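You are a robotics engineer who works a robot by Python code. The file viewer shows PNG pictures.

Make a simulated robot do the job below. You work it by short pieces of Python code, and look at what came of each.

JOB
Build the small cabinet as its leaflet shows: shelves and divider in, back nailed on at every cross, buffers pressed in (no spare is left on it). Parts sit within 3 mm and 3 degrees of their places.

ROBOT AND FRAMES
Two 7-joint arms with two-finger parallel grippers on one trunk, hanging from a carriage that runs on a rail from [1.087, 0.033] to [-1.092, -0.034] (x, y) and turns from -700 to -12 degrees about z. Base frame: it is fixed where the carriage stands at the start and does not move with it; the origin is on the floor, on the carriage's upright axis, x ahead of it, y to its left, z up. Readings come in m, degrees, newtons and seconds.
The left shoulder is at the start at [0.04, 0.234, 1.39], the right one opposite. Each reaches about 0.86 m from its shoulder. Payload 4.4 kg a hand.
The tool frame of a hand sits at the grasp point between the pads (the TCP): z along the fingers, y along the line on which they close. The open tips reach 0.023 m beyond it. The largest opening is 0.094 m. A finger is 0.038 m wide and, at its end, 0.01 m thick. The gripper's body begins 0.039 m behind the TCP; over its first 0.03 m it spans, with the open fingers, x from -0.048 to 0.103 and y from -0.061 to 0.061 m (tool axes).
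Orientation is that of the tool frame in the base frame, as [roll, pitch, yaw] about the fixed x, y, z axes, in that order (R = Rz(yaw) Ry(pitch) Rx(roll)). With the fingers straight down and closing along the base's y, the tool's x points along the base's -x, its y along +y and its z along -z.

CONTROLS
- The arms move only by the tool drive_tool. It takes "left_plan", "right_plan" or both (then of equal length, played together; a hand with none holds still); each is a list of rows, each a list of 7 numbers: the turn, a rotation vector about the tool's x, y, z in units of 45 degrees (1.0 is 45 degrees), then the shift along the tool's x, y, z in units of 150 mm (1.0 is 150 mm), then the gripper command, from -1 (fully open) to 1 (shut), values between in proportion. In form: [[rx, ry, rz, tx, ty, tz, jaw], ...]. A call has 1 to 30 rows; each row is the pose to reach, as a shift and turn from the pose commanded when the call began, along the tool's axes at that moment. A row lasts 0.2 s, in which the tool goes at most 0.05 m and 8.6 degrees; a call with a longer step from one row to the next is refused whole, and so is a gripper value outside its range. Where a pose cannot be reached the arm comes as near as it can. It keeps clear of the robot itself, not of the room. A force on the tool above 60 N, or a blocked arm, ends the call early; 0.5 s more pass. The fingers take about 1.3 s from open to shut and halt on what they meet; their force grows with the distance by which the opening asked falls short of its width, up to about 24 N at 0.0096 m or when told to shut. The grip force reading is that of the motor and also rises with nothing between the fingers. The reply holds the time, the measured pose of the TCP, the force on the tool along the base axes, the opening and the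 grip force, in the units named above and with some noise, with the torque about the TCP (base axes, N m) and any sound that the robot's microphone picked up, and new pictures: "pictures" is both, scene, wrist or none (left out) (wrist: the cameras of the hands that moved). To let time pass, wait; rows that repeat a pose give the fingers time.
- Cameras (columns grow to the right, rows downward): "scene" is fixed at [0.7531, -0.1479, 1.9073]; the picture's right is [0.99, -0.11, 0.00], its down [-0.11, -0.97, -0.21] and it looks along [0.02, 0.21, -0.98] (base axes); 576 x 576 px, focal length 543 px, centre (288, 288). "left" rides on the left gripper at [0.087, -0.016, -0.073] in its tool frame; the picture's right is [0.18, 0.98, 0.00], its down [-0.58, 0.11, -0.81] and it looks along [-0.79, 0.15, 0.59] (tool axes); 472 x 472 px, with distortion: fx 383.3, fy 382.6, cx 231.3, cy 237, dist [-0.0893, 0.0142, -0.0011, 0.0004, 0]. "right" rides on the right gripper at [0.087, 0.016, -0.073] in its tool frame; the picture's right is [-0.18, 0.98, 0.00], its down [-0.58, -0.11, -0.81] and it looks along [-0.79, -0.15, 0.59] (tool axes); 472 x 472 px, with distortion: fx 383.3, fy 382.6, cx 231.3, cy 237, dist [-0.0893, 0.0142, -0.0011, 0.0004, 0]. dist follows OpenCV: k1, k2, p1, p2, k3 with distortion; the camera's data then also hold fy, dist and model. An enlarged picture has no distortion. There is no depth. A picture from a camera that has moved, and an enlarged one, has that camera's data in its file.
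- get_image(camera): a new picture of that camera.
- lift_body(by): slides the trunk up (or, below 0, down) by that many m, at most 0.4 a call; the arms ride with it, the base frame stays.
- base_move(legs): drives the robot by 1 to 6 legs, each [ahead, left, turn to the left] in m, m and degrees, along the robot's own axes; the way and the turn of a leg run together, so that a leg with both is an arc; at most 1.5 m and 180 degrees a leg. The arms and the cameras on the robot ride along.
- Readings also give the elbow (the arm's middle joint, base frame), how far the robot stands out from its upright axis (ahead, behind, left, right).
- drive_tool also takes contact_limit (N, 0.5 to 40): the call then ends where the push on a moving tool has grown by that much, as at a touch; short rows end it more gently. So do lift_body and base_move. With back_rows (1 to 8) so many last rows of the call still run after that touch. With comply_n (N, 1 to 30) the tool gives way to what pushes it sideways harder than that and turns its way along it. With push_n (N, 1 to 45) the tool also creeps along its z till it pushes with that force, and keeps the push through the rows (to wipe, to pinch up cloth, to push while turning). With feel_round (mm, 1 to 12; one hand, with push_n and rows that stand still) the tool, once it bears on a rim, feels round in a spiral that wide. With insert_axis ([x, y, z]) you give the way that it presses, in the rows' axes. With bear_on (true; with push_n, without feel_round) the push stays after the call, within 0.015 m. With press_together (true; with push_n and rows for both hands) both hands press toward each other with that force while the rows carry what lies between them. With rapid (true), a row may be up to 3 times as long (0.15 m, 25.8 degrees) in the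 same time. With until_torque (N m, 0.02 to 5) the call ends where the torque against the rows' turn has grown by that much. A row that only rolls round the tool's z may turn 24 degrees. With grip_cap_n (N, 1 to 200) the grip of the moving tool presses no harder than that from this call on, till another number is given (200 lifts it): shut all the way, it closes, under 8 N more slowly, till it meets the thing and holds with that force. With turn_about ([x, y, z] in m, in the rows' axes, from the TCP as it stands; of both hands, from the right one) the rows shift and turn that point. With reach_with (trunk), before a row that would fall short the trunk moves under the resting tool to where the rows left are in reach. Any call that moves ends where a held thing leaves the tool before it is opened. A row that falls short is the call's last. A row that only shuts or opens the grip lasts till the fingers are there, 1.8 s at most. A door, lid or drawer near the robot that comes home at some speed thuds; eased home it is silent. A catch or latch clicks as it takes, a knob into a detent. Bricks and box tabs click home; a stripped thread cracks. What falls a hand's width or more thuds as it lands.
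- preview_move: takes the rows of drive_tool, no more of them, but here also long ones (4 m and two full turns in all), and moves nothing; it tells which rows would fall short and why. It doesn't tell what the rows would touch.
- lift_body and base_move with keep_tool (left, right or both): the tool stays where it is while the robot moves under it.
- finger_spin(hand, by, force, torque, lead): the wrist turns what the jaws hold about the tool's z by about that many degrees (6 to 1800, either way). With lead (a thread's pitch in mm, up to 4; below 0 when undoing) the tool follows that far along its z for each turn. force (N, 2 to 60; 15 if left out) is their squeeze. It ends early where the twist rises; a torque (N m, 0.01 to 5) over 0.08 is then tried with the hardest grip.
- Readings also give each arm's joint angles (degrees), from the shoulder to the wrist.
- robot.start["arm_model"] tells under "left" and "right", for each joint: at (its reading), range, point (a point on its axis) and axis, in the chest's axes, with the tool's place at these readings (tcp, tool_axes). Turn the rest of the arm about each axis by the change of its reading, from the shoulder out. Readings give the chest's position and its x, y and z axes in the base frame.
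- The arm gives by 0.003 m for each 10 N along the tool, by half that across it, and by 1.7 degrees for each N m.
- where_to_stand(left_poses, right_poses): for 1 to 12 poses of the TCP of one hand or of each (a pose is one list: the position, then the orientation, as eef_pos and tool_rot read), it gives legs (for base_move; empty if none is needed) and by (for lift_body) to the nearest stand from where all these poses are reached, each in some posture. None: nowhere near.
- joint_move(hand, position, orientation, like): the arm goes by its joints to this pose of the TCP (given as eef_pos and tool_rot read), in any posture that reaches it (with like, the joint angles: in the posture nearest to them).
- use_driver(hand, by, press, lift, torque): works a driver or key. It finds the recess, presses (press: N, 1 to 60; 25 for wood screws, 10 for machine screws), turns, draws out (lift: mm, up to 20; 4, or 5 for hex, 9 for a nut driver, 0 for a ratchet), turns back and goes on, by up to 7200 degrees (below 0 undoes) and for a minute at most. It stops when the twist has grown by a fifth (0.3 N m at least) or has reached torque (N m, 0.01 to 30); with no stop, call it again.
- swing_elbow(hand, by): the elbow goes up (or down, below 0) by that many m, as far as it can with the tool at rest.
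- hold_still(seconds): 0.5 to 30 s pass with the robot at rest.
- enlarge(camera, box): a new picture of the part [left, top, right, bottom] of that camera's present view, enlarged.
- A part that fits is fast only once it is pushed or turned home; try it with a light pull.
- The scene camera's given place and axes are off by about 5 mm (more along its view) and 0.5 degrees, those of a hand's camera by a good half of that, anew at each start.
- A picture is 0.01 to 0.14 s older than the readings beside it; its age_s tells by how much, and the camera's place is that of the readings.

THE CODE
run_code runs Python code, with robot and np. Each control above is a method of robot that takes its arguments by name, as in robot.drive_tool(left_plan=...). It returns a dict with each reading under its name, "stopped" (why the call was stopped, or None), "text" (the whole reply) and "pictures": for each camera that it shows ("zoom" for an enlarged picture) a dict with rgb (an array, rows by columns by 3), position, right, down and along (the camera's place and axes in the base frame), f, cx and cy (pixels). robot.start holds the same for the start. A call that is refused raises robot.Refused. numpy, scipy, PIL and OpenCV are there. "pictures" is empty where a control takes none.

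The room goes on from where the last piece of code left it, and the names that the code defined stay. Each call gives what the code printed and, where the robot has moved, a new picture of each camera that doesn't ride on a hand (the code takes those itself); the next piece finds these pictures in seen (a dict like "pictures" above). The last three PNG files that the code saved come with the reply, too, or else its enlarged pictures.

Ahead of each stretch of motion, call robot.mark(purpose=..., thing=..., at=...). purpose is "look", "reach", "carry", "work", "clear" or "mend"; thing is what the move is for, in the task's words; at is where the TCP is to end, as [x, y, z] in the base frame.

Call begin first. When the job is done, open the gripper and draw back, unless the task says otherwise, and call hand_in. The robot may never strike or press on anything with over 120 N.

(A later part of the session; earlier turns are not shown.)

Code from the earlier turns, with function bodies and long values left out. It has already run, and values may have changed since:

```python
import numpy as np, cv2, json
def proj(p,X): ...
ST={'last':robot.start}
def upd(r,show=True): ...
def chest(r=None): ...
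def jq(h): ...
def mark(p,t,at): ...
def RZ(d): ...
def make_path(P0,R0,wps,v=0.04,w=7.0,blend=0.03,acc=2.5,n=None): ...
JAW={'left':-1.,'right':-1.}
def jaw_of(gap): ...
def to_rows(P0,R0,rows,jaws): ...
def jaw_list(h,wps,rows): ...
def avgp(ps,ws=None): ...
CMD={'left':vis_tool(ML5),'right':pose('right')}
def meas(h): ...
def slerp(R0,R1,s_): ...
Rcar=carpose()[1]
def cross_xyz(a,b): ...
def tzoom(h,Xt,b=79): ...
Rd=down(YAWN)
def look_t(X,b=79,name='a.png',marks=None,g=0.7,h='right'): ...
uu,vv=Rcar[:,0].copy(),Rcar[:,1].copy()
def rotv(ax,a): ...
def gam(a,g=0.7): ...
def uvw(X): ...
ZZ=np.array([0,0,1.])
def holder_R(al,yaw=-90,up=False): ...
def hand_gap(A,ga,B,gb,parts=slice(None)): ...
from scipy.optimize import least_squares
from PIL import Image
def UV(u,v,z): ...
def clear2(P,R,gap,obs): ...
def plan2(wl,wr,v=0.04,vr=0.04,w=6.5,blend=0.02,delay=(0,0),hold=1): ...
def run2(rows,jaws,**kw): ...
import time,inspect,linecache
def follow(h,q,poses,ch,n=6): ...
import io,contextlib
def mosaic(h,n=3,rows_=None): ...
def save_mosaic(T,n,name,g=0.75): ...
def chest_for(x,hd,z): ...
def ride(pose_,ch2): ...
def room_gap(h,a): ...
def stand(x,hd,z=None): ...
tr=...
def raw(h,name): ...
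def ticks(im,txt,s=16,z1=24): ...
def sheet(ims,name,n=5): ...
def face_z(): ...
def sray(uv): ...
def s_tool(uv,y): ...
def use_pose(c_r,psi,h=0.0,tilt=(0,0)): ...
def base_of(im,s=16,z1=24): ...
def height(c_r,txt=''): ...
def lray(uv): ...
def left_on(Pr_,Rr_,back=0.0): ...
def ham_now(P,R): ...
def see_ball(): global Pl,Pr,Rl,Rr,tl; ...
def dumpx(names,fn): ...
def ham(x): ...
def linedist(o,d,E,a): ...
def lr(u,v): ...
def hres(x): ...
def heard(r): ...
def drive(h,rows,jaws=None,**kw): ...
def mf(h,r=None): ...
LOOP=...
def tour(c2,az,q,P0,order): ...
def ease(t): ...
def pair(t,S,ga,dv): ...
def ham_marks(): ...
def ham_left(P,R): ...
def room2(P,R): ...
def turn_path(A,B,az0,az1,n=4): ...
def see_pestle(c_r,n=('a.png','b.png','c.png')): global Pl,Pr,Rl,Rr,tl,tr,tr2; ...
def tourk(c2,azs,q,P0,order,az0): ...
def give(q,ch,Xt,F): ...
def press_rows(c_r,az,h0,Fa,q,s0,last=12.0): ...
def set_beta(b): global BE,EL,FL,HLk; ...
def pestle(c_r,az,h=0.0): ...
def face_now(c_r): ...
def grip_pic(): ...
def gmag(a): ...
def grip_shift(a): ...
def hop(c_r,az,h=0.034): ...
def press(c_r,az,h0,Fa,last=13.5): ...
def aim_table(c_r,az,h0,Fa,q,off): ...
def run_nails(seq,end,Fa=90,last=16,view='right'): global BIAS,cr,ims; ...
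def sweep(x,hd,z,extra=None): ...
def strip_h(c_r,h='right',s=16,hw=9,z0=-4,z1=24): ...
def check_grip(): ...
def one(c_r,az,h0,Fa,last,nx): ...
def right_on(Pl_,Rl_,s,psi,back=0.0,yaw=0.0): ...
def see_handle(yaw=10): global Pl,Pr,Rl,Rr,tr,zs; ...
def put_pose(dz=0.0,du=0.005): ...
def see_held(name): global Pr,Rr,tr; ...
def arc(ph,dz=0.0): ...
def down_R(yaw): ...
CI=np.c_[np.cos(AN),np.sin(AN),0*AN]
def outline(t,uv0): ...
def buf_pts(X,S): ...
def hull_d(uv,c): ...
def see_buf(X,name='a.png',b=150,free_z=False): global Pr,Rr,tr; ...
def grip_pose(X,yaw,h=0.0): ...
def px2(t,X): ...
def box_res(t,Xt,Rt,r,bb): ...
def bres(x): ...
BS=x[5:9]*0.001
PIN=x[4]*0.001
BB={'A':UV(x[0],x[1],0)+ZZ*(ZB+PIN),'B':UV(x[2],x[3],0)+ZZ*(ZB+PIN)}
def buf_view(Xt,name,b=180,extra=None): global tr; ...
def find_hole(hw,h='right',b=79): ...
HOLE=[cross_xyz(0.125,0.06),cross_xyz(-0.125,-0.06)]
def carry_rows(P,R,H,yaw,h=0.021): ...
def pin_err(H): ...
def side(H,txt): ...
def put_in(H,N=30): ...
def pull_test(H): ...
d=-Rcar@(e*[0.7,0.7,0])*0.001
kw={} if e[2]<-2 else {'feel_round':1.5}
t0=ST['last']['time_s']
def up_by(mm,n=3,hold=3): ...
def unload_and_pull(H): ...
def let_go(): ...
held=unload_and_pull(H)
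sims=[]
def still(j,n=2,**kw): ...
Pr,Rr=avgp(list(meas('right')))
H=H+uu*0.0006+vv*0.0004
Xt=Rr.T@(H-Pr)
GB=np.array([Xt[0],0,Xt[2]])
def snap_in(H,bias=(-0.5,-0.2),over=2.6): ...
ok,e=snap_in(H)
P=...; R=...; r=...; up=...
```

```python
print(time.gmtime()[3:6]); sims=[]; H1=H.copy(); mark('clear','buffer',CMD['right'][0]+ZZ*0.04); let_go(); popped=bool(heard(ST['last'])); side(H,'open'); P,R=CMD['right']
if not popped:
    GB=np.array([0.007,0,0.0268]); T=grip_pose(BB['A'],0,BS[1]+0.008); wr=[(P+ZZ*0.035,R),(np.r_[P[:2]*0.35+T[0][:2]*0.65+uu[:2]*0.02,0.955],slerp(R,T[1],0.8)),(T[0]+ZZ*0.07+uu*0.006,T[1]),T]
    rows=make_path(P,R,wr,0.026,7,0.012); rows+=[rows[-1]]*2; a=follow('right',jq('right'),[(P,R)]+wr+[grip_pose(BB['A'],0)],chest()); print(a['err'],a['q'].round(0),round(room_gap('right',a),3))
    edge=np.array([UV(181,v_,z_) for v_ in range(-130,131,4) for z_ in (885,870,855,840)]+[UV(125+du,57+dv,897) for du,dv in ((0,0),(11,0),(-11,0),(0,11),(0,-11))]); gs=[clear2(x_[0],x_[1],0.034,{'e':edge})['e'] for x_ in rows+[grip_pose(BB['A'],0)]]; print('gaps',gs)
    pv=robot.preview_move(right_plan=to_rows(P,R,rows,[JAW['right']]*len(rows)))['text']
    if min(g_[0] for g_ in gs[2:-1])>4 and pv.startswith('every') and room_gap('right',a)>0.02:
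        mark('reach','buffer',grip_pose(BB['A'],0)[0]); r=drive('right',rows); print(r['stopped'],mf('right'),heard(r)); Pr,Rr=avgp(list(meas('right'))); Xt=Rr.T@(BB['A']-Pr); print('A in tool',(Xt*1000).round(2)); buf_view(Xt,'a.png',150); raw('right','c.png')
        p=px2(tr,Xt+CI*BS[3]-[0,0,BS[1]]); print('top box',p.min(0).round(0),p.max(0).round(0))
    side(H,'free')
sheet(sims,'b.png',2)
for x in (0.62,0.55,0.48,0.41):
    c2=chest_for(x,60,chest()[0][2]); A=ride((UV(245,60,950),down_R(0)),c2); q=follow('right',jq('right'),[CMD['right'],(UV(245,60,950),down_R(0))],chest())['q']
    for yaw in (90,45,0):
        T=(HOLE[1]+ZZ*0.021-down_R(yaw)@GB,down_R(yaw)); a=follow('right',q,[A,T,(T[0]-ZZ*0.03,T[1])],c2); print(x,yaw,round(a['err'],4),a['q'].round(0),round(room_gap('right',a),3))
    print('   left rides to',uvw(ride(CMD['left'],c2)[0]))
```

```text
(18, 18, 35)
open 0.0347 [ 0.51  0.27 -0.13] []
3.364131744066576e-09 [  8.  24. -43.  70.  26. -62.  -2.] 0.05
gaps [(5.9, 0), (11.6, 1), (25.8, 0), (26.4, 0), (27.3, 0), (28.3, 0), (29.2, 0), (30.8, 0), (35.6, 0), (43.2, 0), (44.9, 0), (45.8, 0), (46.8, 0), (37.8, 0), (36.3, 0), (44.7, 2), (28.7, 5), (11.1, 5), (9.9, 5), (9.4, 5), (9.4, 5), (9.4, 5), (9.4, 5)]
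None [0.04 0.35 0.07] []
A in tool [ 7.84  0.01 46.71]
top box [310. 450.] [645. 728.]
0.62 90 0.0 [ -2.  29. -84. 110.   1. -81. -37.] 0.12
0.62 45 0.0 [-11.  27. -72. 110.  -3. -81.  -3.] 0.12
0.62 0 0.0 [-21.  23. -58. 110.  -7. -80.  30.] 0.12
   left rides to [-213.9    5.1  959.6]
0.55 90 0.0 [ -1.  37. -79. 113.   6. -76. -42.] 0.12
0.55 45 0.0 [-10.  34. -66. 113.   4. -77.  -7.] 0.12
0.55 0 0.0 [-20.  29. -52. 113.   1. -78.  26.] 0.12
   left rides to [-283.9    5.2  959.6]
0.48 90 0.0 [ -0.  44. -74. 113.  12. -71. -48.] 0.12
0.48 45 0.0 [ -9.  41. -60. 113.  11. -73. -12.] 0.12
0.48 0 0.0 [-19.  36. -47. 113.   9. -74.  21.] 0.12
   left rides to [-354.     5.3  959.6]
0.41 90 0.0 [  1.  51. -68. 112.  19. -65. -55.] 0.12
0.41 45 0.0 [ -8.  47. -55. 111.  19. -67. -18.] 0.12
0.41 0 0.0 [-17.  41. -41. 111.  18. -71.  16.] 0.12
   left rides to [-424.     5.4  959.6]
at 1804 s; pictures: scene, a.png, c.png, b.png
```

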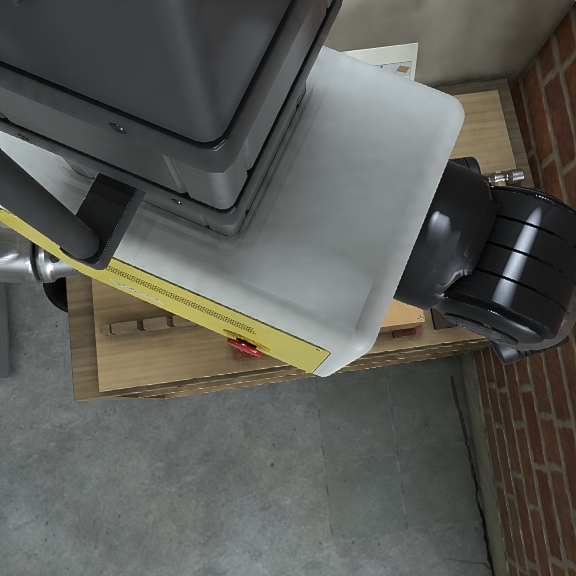

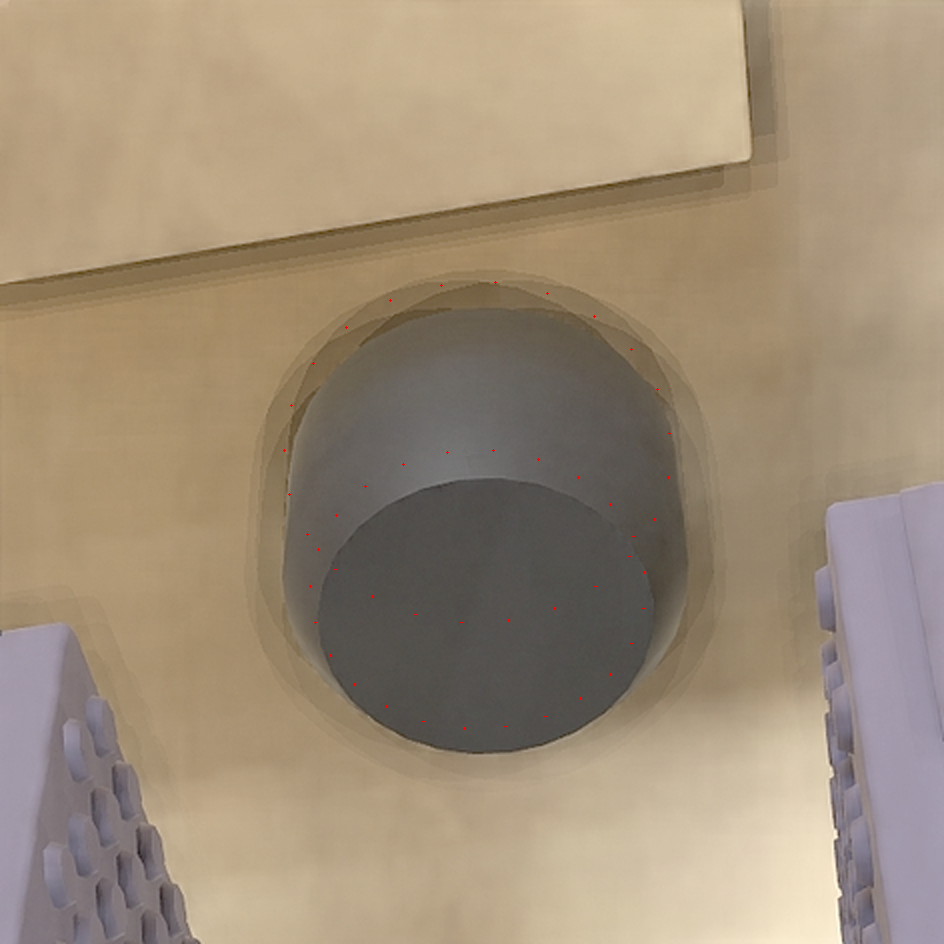

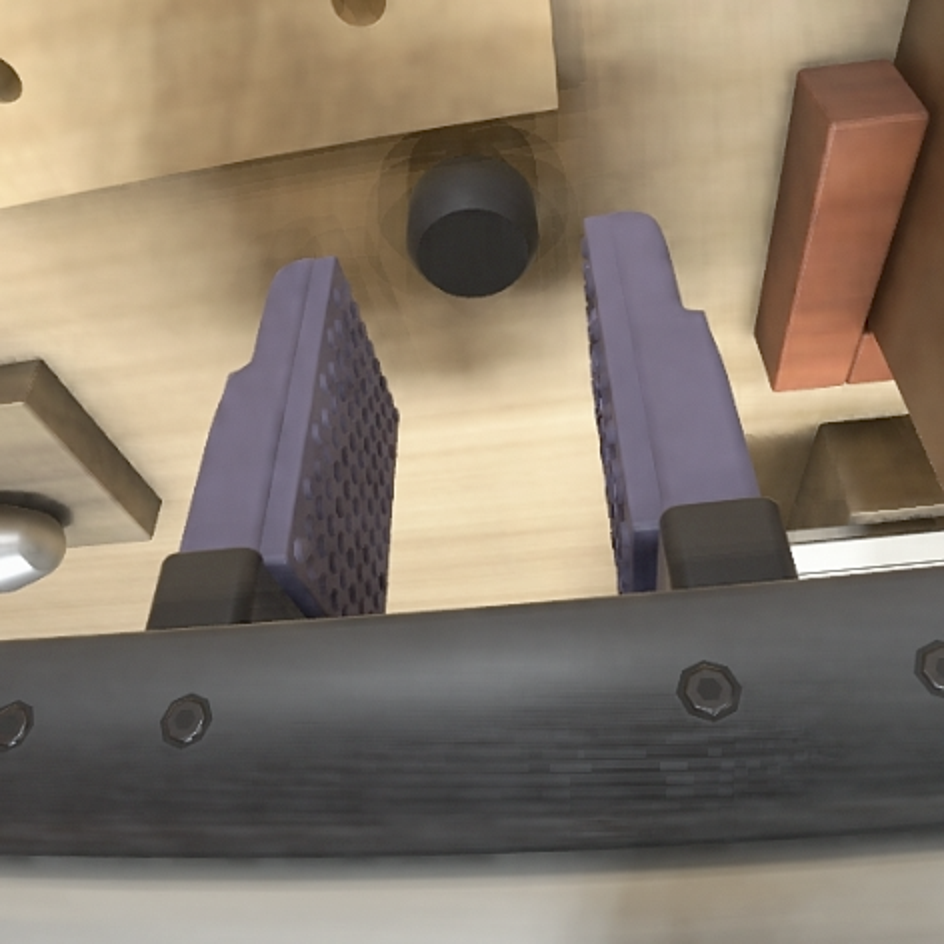

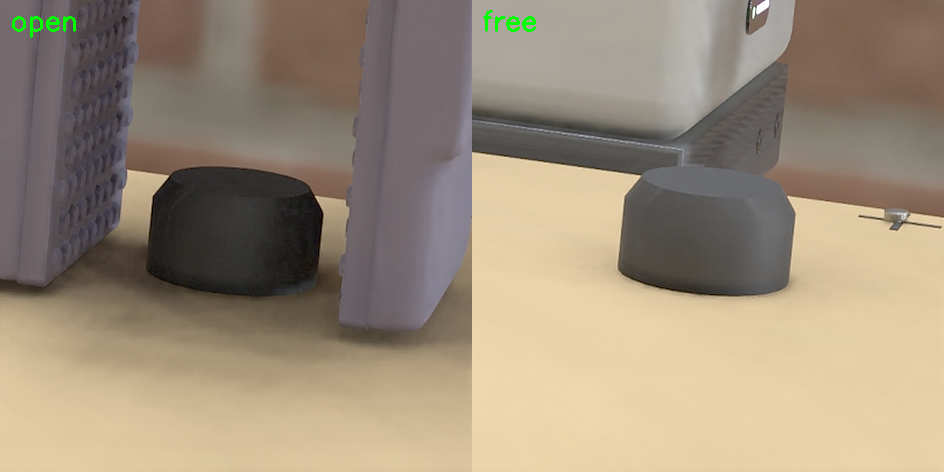

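```python
print(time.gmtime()[3:6]); s=least_squares(lambda d: box_res(tr,Xt+np.r_[d,0]*0.001-[0,0,BS[1]],np.eye(3),BS[3],(318,653,478,753)),[0,0.]); print(s.x.round(2),s.fun.round(1)); BB['A']=Pr+Rr@(Xt+np.r_[s.x,0]*0.001)
Pc,Rc=CMD['right']; T=grip_pose(BB['A'],0); d=T[0]-Pc-(Pr-Pc)*0.6; Re=T[1]@Rr.T@Rc; mark('reach','buffer',T[0])
r=drive('right',[(Pc+d*[a,a,b],slerp(Rc,Re,a)) for a,b in ((0.7,0.15),(1,0.5),(1,0.85),(1,1),(1,1))],[jaw_of(0.032)]*5); Pr,Rr=avgp(list(meas('right'))); Xt=Rr.T@(BB['A']-Pr); print(r['stopped'],mf('right'),(Xt*1000).round(2)); buf_view(Xt,'a0.png')
def find_hole(hw,h='right',b=79):
    P,R=avgp(list(meas(h))); t=tzoom(h,R.T@(hw-P),b); s_=10; U_,V_=np.meshgrid(np.arange(-9,9,1/s_),np.arange(-9,9,1/s_)); X=hw+(U_.reshape(-1,1)*uu+V_.reshape(-1,1)*vv)*0.001
    p=proj(t,(X-P)@R).reshape(U_.shape+(2,)).astype(np.float32); im=cv2.remap(t['rgb'],p[...,0],p[...,1],cv2.INTER_LINEAR); g=cv2.GaussianBlur(np.log(im[...,0].astype(np.float32)+10),(0,0),1.0)
    gx,gy=cv2.Sobel(g,cv2.CV_32F,1,0),cv2.Sobel(g,cv2.CV_32F,0,1); m2=gx*gx+gy*gy; k=1/(m2+0.06**2); yy,xx=np.mgrid[-45:46,-45:46]; rr=np.hypot(xx,yy)+1e-6; w=np.exp(-(rr-34.5)**2/2); w/=w.sum()
    c=sum(cv2.filter2D(a*k,-1,(w*b_/rr**2).astype(np.float32)) for a,b_ in ((gx*gx-gy*gy,xx*xx-yy*yy),(2*gx*gy,2*xx*yy))); c[:40]=c[-40:]=-9; c[:,:40]=c[:,-40:]=-9; v,u=np.unravel_index(c.argmax(),c.shape)
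    H=hw+(uu*(u/s_-9)+vv*(v/s_-9))*0.001; im=cv2.resize(gam(im,0.7),None,fx=3,fy=3); cv2.circle(im,(u*3+1,v*3+1),104,(255,0,0),1)
    print(h,'hole',uvw(H),'score',round(float(c.max()),2),'in tool',(R.T@(H-P)*1000).round(2)); return H,R.T@(H-P),float(c.max()),im
if not r['stopped'] and abs(Xt[1])<0.0024 and 0.0245<Xt[2]<0.029:
    r=drive('right',[CMD['right']]*2,[1.0]*2,grip_cap_n=200); print('shut',r['right_finger_gap'],r['right_grasp_force'],mf('right')); GB=np.array([Xt[0],0,Xt[2]])
    if 0.017<r['right_finger_gap']<0.024:
        P,R=CMD['right']; ch=chest(); HB2=cross_xyz(-0.125,-0.06)+(H1-HOLE[0])*[1,1,0]*0.5; T=(HB2+ZZ*0.021-down_R(0)@GB,down_R(0))
        wr=[(P+ZZ*0.04+uu*0.003,R),(np.r_[P[:2]+uu[:2]*0.004,0.945],R),(np.r_[P[:2]*0.8+T[0][:2]*0.2,0.965],T[1]),(np.r_[P[:2]*0.08+T[0][:2]*0.92,0.955],T[1]),T]; a=follow('right',jq('right'),[(P,R)]+wr+[(T[0]-ZZ*0.03,T[1])],ch); print('right',a['err'],a['Q'][:,1].min().round(0),a['q'].round(0),round(room_gap('right',a),3))
        for az,dist in ((0,0.22),(-15,0.22),(-30,0.22),(-15,0.26),(-35,0.26)):
            Rw=holder_R(33,-90+az); Pw=HB2-RZ(az+6)@uu*dist+ZZ*0.055-Rw@np.array([0.019,0,0.023]); wl=[(Pw,Rw)]; b=follow('left',jq('left'),[CMD['left'],(Pw,Rw)],ch)
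            with contextlib.redirect_stdout(io.StringIO()): rows,jaws=plan2(wl,wr,v=0.025,vr=0.034,w=6,blend=0.015,hold=2)
            hg=min(hand_gap(x_[:2],0.094,y_[:2],0.021) for x_,y_ in zip(rows['left'],rows['right'])); g=min(clear2(x_[0],x_[1],0.021,{'e':edge})['e'][0] for x_ in rows['right']); pv=robot.preview_move(**{h+'_plan':to_rows(*CMD[h],rows[h][1::2],jaws[h][1::2]) for h in rows})['text']
            print(az,dist,b['q'].round(0),round(room_gap('left',b),3),round(hg,3),g,len(rows['left']),pv[:120])
            if pv.startswith('every') and hg>0.04 and g>4 and room_gap('left',b)>0.02 and b['mg']>6 and a['Q'][:,1].min()>-4:
                mark('carry','buffer',T[0]-ZZ*0.021); r=run2(rows,jaws); H,Ht,q,im=find_hole(HB2); H2,_,q2,im2=find_hole(HB2,'left'); Image.fromarray(np.hstack([im,im2])).save('c.png')
                buf_view(GB,'a.png',200,Ht+CI[::2]*0.0034); p=px2(tr,GB+CI*BS[3]-[0,0,BS[1]]); print('top box',p.min(0).round(0),p.max(0).round(0),'GB',GB*1000)
                Pl,Rl=avgp(list(meas('left'))); Pr,Rr=avgp(list(meas('right'))); mk=[Rl.T@(X_-Pl) for X_ in (H,Pr+Rr@GB,Pr+Rr@(GB+[0,0,PIN]))]; tl=look_t(mk[2],79,'b.png',marks=mk,h='left',g=0.55); print(px2(tl,mk).round(0).tolist(),pin_err(H).round(2)); break
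```

```text
(18, 19, 37)
[-1.75  0.12] [ 2.2 -2.2  1.  -1.6]
None [-1.3 -0.1  0.2] [ 7.76  1.38 26.56]
shut 0.0207 24.6 [0.07 0.04 0.03]
right 7.37072736791633e-09 14.0 [-21.  14. -67. 103. -14. -82.  37.] 0.066
0 0.22 [-60.  44. -47. 114. -59. -23.  43.] 0.166 0.126 9.3 21 every row is in reach
None [0.4, 0.5, 0.2] [0.8, -0.2, 0.5] 0.0944 0.0207 []
right hole [-127.4  -58.8  885.1] score 0.7 in tool [ 7.11 -0.57 49.53]
left hole [-128.1  -59.1  885.1] score 0.76 in tool [-134.92   23.85  187.19]
top box [332. 469.] [613. 677.] GB [ 7.7645  0.     26.5559]
[[513.0, 288.0], [471.0, 583.0], [483.0, 479.0]] [-0.56 -0.77 14.92]
at 1810 s; pictures: scene, c.png, a.png, b.png
```

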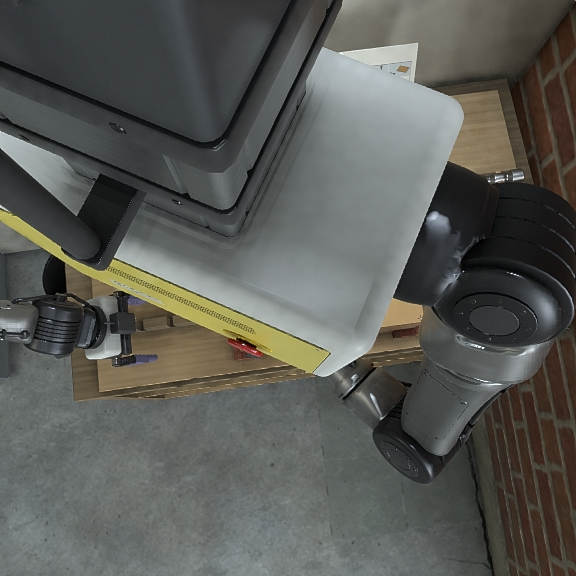

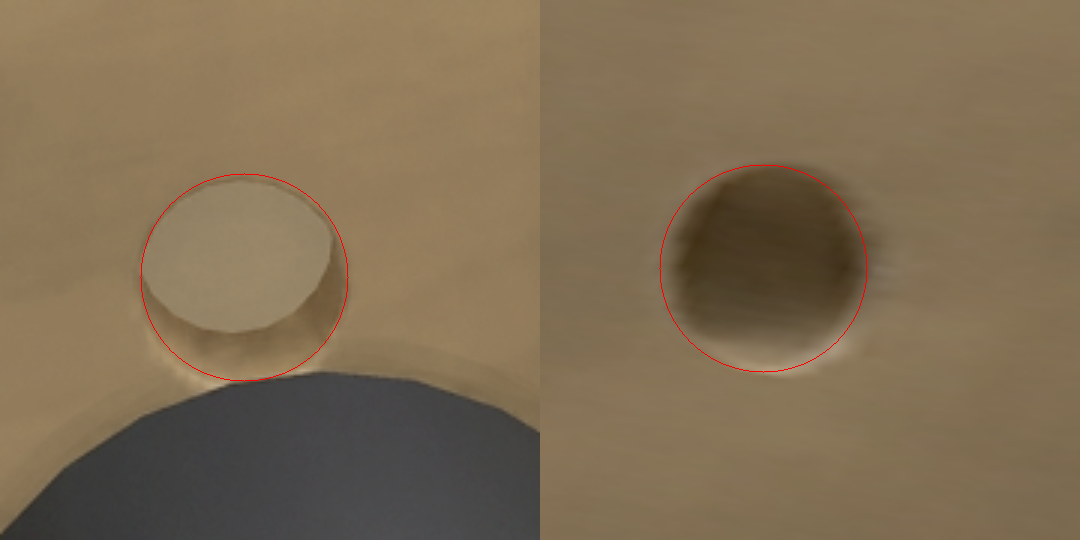

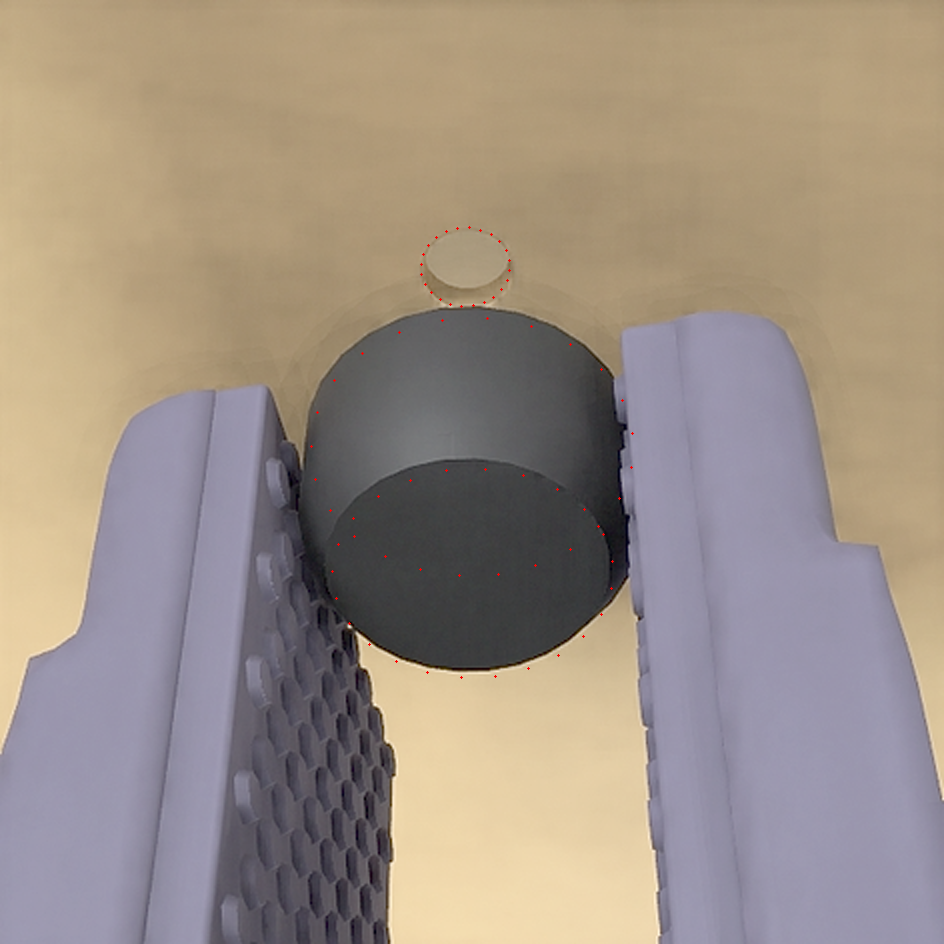

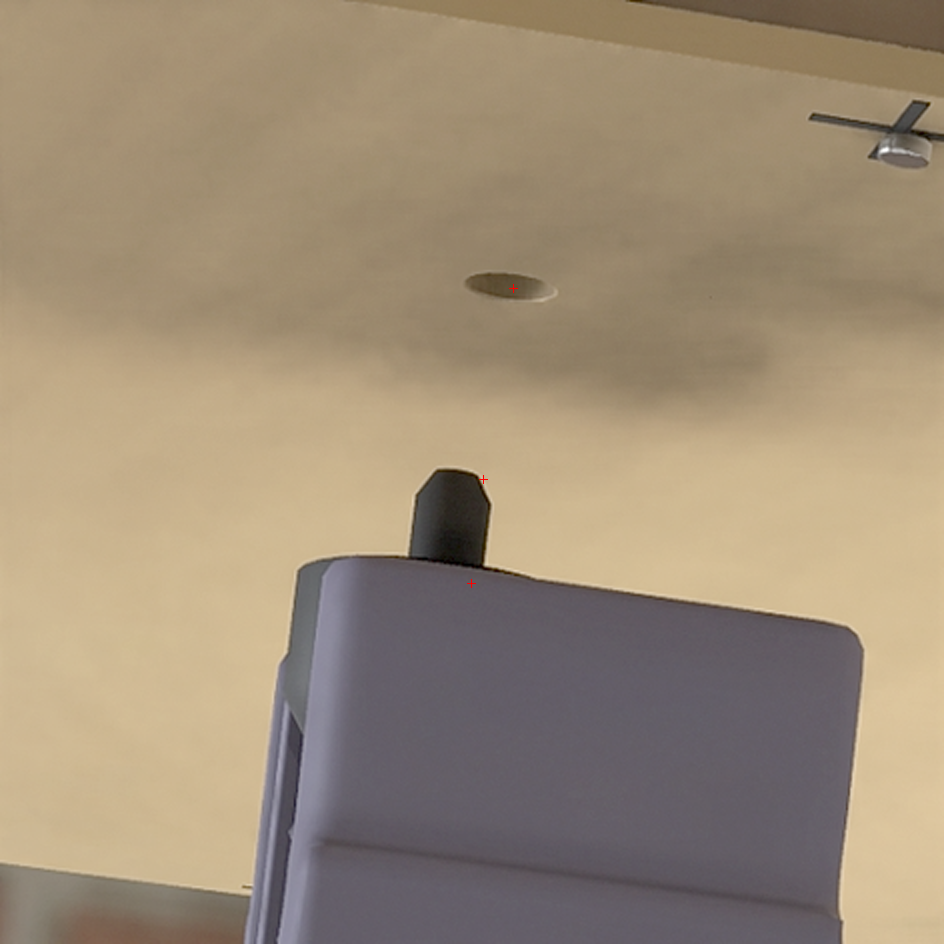

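```python
print(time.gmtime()[3:6]); sims=[]; GB=np.array([0.0095,-0.00015,0.0269]); mark('carry','buffer',H-CMD['right'][1]@GB)
def pin_err(H): P,R=avgp(list(meas('right'))+list(meas('right'))); return Rcar.T@(P+R@(GB+[0,0,PIN])-H)*1000
e=pin_err(H); P,R=CMD['right']; d=-Rcar@(e-[0,0,2.5])*0.001; print(e.round(2))
r=drive('right',[(P+d*[a,a,b],R) for a,b in ((0.85,0.15),(1,0.5),(1,0.85),(1,1),(1,1))]); e=pin_err(H); print('over',e.round(2),mf('right')); side(H,'over')
if np.hypot(*e[:2])>0.7:
    P,R=CMD['right']; r=drive('right',[(P-Rcar@(e*[0.6,0.6,0]+[0,0,min(1.0,e[2]-1.5)])*0.001,R)]*3); e=pin_err(H); print('over',e.round(2)); side(H,'over')
def settle(H):
    P,R=CMD['right']; r=drive('right',[(P-ZZ*0.003*t,R) for t in (0.5,1,1,1)]); print('pressed',mf('right'),pin_err(H).round(2),heard(r)); P,R=CMD['right']; up=(mf('right')[2]+0.3)*0.355e-3
    r=drive('right',[(P+ZZ*up*t,R) for t in (0.3,0.6,0.8,0.93,1,1,1)]); print('eased',mf('right'),pin_err(H).round(2),heard(r)); mark('work','buffer',CMD['right'][0])
    for i in range(6):
        if heard(r) or mf('right')[2]<-1.8: break
        P,R=CMD['right']; r=drive('right',[(P+ZZ*0.0003,R)]*4); print('  pull',mf('right'),pin_err(H).round(2),heard(r))
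    side(H,'pull'); return not heard(r) and mf('right')[2]<-1.8
ok,e=snap_in(H,(0,0)); held=ok and settle(H); print('holds',held)
if held: mark('clear','buffer',CMD['right'][0]+ZZ*0.04); let_go(); side(H,'open')
sheet(sims,'b.png',3); buf_view(GB,'a.png',200)
```

```text
(18, 20, 22)
[-0.41 -2.51 14.56]
over [1.7  0.07 1.73] [ 0.6 -0.7 -0.1]
over [1.5  0.17 1.87]
in [ 0.37  0.56 -9.55] [-0.5, 0.2, 1.0] stopped in row 7 (right hand): ['heard: snap']
pressed [ 2.15 -0.35  6.1 ] [ 0.44  0.61 -9.61] []
eased [0.36 0.55 0.04] [ 0.5   0.62 -9.54] []
  pull [ 1.26  0.41 -2.77] [ 0.15  0.46 -9.57] []
holds True
open 0.0347 [ 0.77  0.16 -1.37] []
at 1819 s; pictures: scene, b.png, a.png
```

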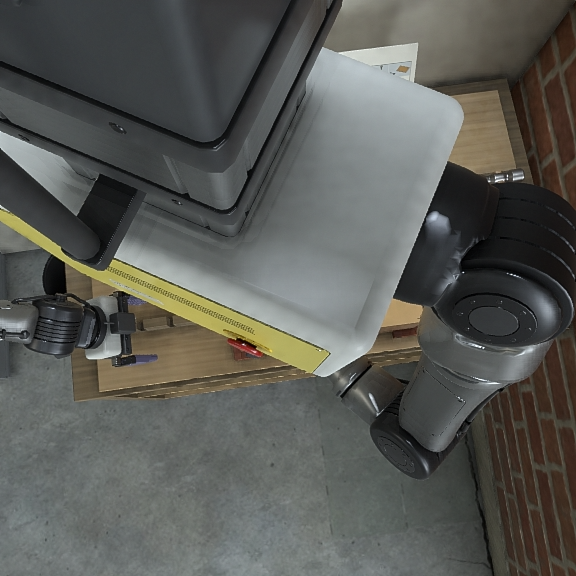

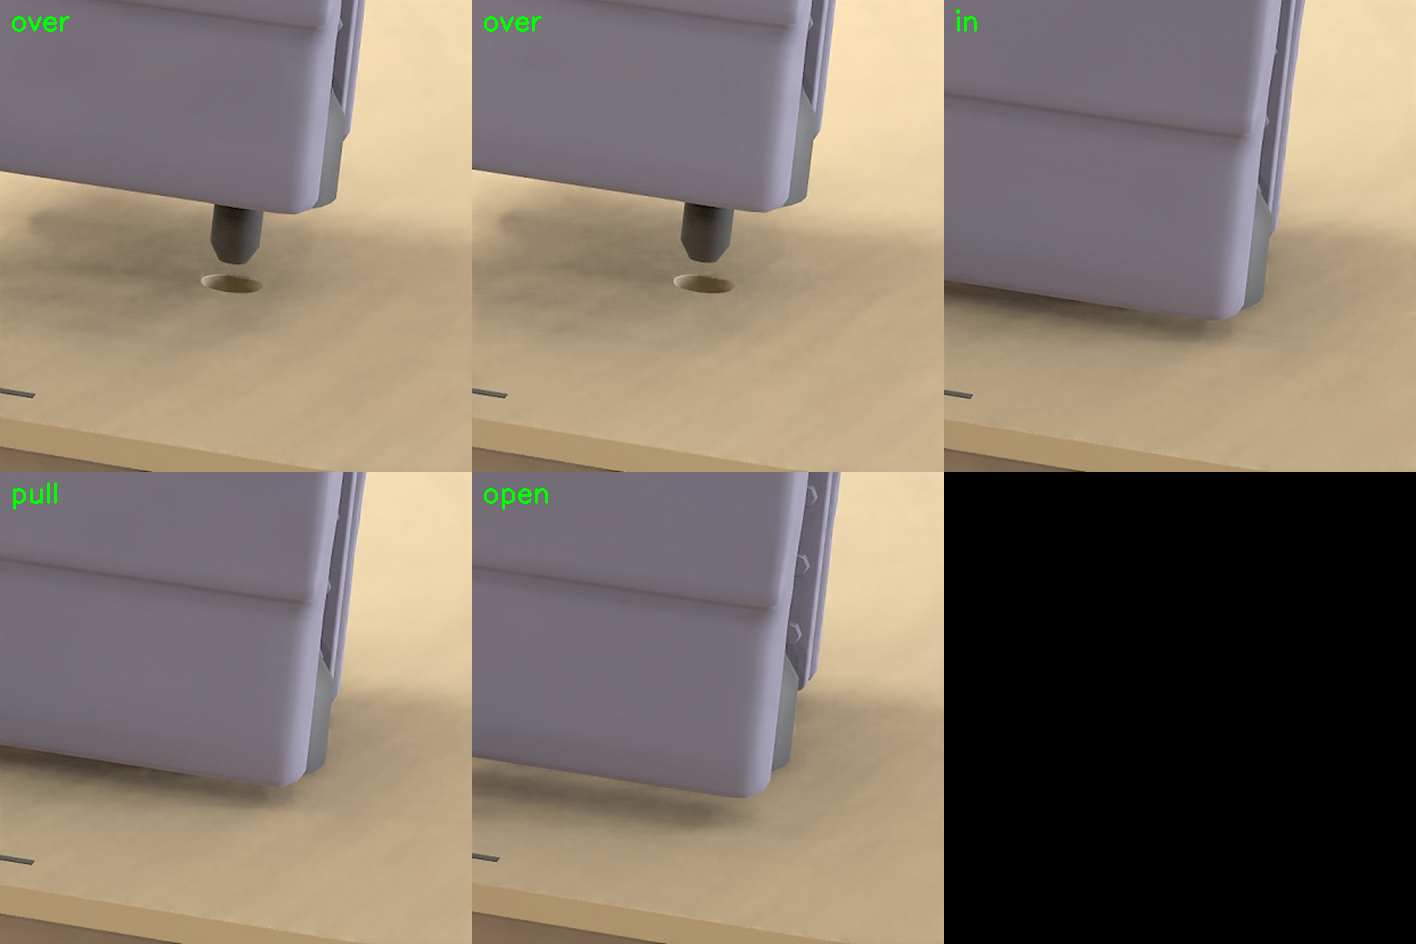

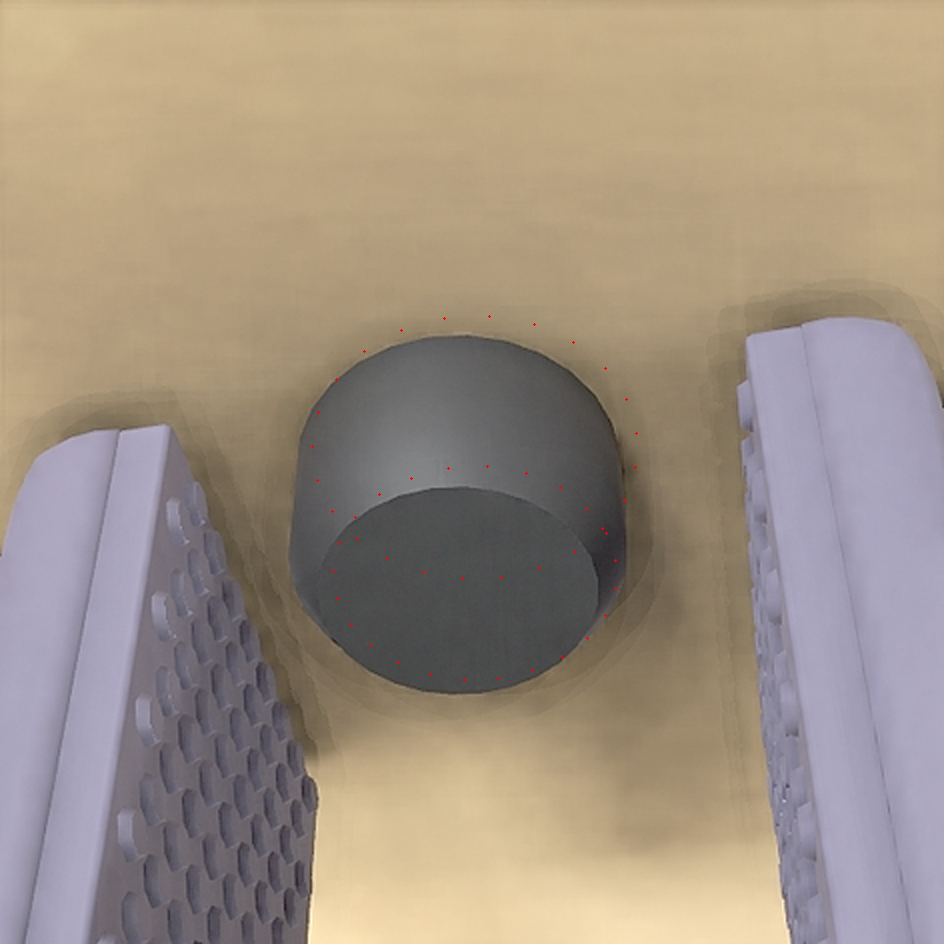

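```python
print(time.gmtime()[3:6]); P,R=CMD['right']; ch=chest(); sims=[]
for tgt,yw in (((10,-200,1085),8),((30,-190,1085),8),((50,-170,1085),15)):
    T=(UV(*tgt),down_R(yw)); wr=[(P+ZZ*0.04,R,jaw_of(0.036)),(P*0.6+T[0]*0.4+ZZ*0.03,slerp(R,T[1],0.4),-1.0),T]; a=follow('right',jq('right'),[(P,R)]+[x_[:2] for x_ in wr],ch)
    rows=make_path(P,R,wr,0.028,6,0.012); jaws=jaw_list('right',wr,rows); rows+=[rows[-1]]; jaws+=[jaws[-1]]; pv=robot.preview_move(right_plan=to_rows(P,R,rows,jaws))['text']; print(a['q'].round(0),round(room_gap('right',a),3),pv[:100])
    if pv.startswith('every'): mark('clear','buffer',T[0]); r=drive('right',rows,jaws); print(r['stopped'],heard(r)); break
side(H,'near left'); side(H1,'far right'); sheet(sims,'c.png',2)
TR=mosaic('right',3,(0,1)); save_mosaic(TR,3,'a.png',0.8); TLm=mosaic('left',3,(0,1)); Image.fromarray(gam(np.vstack([np.hstack([t['rgb'] for t in TLm[i:i+3]]) for i in (0,3)]),0.8)[::-1,::-1]).save('b.png')
```

```text
(18, 21, 30)
[-37.  50. -66. 143. -17. -86.  36.] 0.149 right hand would fall short: row 11, 12, 13, 14 (row 11: joint 4 at its end (1 is at the shoulder); 
[-41.  48. -56. 138. -13. -79.  30.] 0.149 right hand would fall short: row 11, 12, 13, 14 (row 11: joint 4 at its end (1 is at the shoulder); 
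[-38.  48. -52. 138.  -7. -81.  19.] 0.149 right hand would fall short: row 10, 11, 12, 13, 14 (row 10: joint 4 at its end (1 is at the shoulde
at 1819 s; pictures: scene, c.png, a.png, b.png
```

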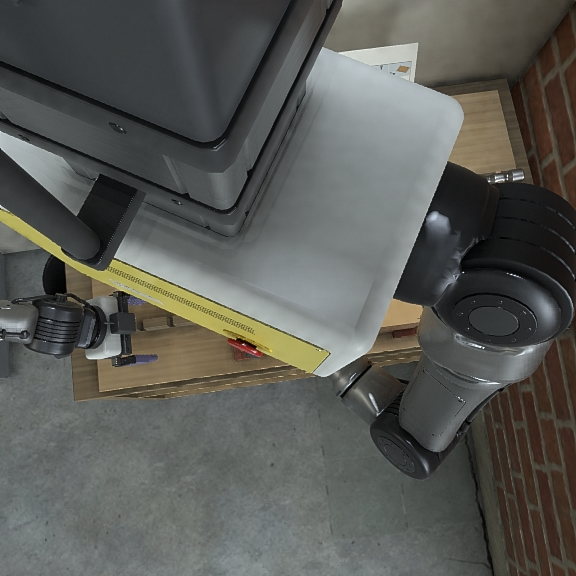

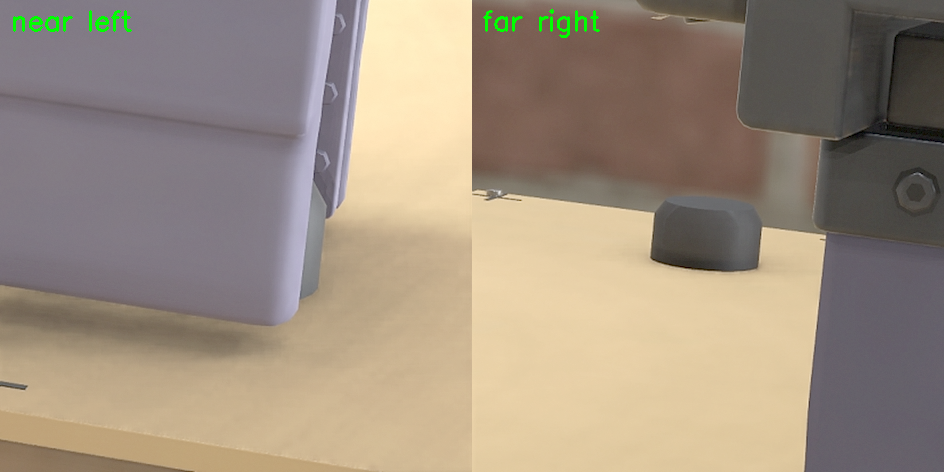

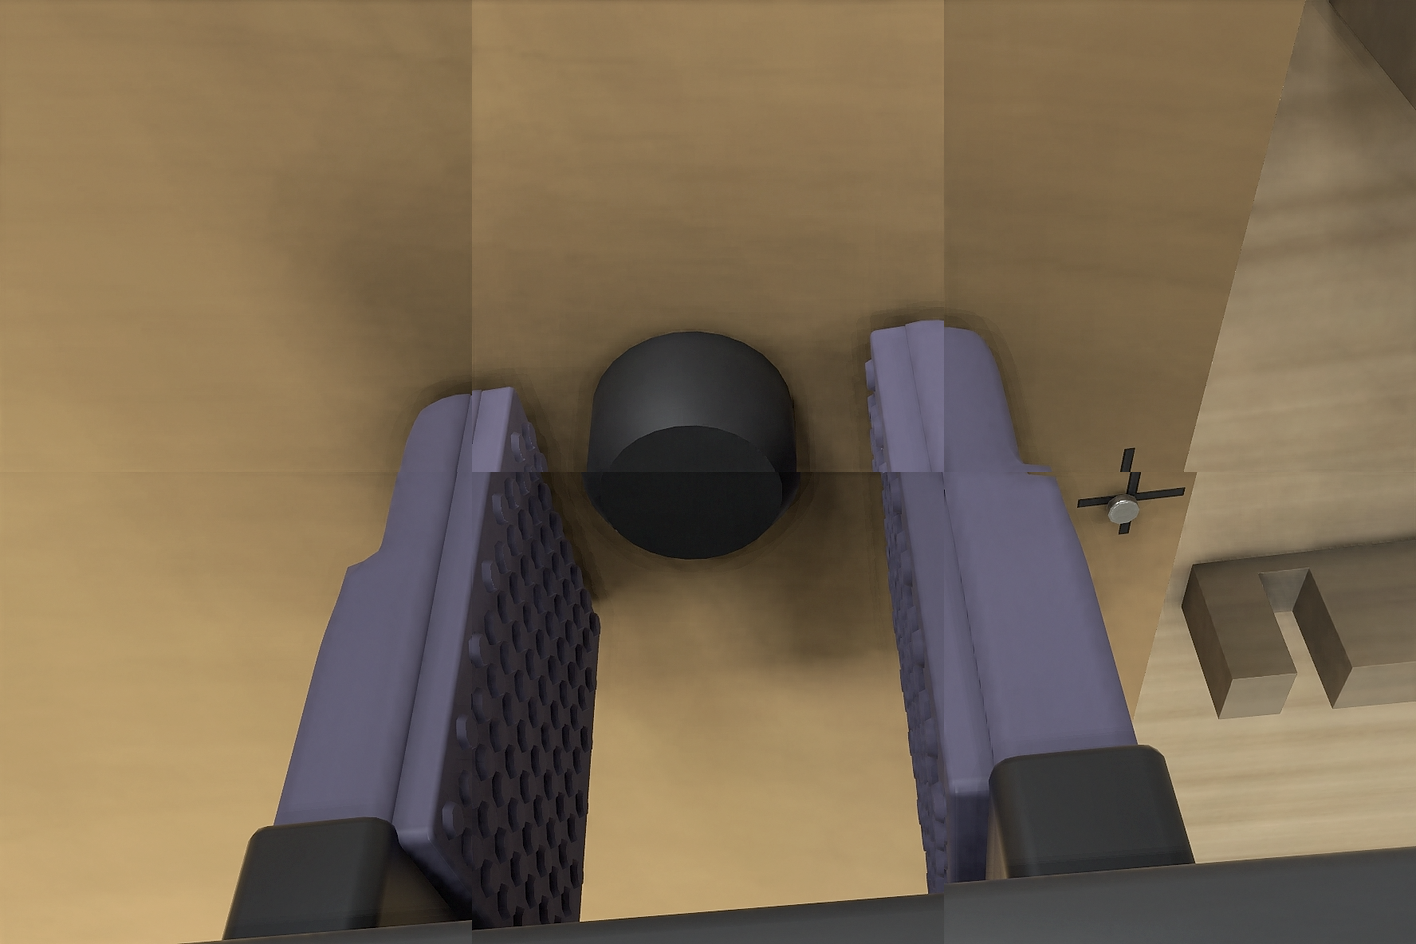

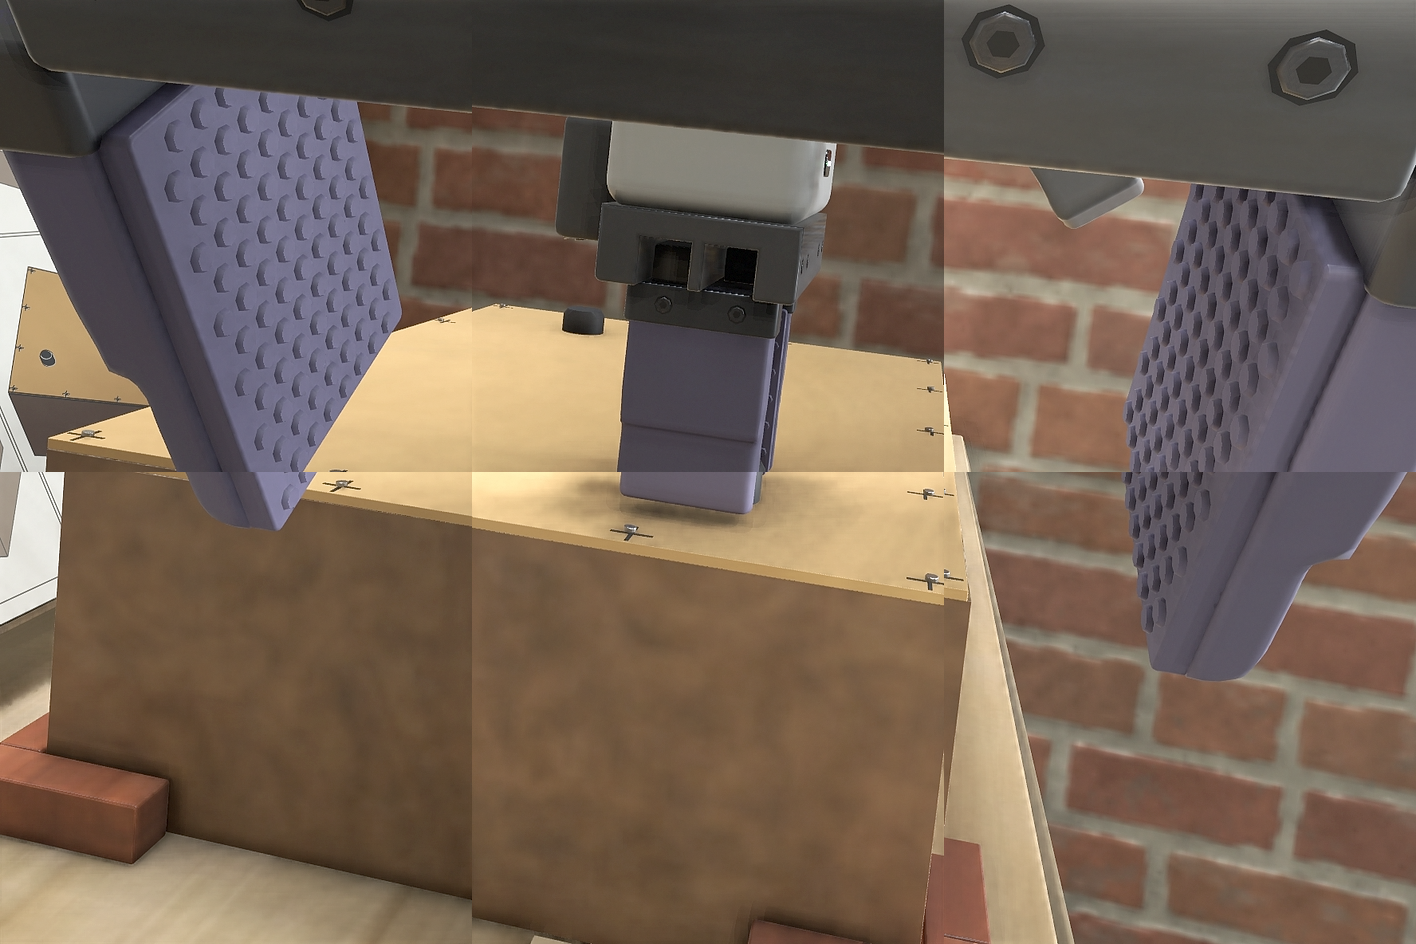

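```python
print(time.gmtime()[3:6]); P,R=CMD['right']; ch=chest(); sims=[]; moved=False
for tgt,yw,tl_ in (((0,-270,1010),8,14),((30,-260,1000),10,16),((60,-260,985),15,18),((0,-300,975),8,22)):
    T=(UV(*tgt),RZ(yw)@rotv(uu,tl_)@Rd); wr=[(P+ZZ*0.04,R,jaw_of(0.036)),(P*0.6+T[0]*0.4+ZZ*0.025,slerp(R,T[1],0.4),-1.0),T]; a=follow('right',jq('right'),[(P,R)]+[x_[:2] for x_ in wr],ch)
    rows=make_path(P,R,wr,0.028,6,0.012); jaws=jaw_list('right',wr,rows); rows+=[rows[-1]]; jaws+=[jaws[-1]]; pv=robot.preview_move(right_plan=to_rows(P,R,rows,jaws))['text']; print(a['q'].round(0),round(room_gap('right',a),3),(Rcar.T@T[1][:,2]).round(2),pv[:100])
    if pv.startswith('every'): mark('clear','buffer',T[0]); r=drive('right',rows,jaws); print(r['stopped'],heard(r)); moved=not r['stopped']; break
if moved:
    side(H,'near left'); side(H1,'far right'); sheet(sims,'c0.png',2); TR=mosaic('right',3,(0,1)); save_mosaic(TR,3,'a.png',0.8); TLm=mosaic('left',3,(0,1)); Image.fromarray(gam(np.vstack([np.hstack([t['rgb'] for t in TLm[i:i+3]]) for i in (0,3)]),0.8)[::-1,::-1]).save('b0.png')
    sheet([ticks(strip_h(c_r,'left',z0=-4,z1=8),'L%d'%i,z1=8) for i,c_r in enumerate(LOOP)],'r0.png',5); sheet([ticks(strip_h(c_r,'right',z0=-5,z1=7),'R%d'%i,z1=7) for i,c_r in enumerate(LOOP)],'r1.png',5)
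    b_=ST['last']['robot x, y, heading']; sw=sweep(b_[0]-0.2,b_[2],chest()[0][2]); print(sw,ST['last']['left_elbow'])
    if min(v[0] for v in sw.values())>0.02:
        mark('clear','cabinet',CMD['right'][0]-[0.2,0.006,0]); stand(b_[0]-0.2,b_[2]); print(heard(ST['last']))
    zs=robot.enlarge(camera='scene',box=[290,90,576,376])['pictures']['zoom']; Image.fromarray(gam(zs['rgb'],0.85)).resize((1152,1152),Image.BICUBIC).save('b.png'); Image.open('c0.png').save('c.png'); Image.open('a.png').save('a.png')
```

```text
(18, 22, 26)
[-43.  58. -70. 129. -41. -59.  56.] 0.149 [-0.03  0.24 -0.97] every row is in reach
None []
{'wall': (0.273, 'left', 'upper'), 'brick': (0.189, 'right', 'elbow'), 'leaflet': (0.299, 'left', 'tips'), 'nails': (0.132, 'left', 'tips')} [0.2004, 0.0517, 1.3446]
base [0.5104, 0.018, 59.8] None
[]
at 1824 s; pictures: scene, b.png, c.png, a.png
```

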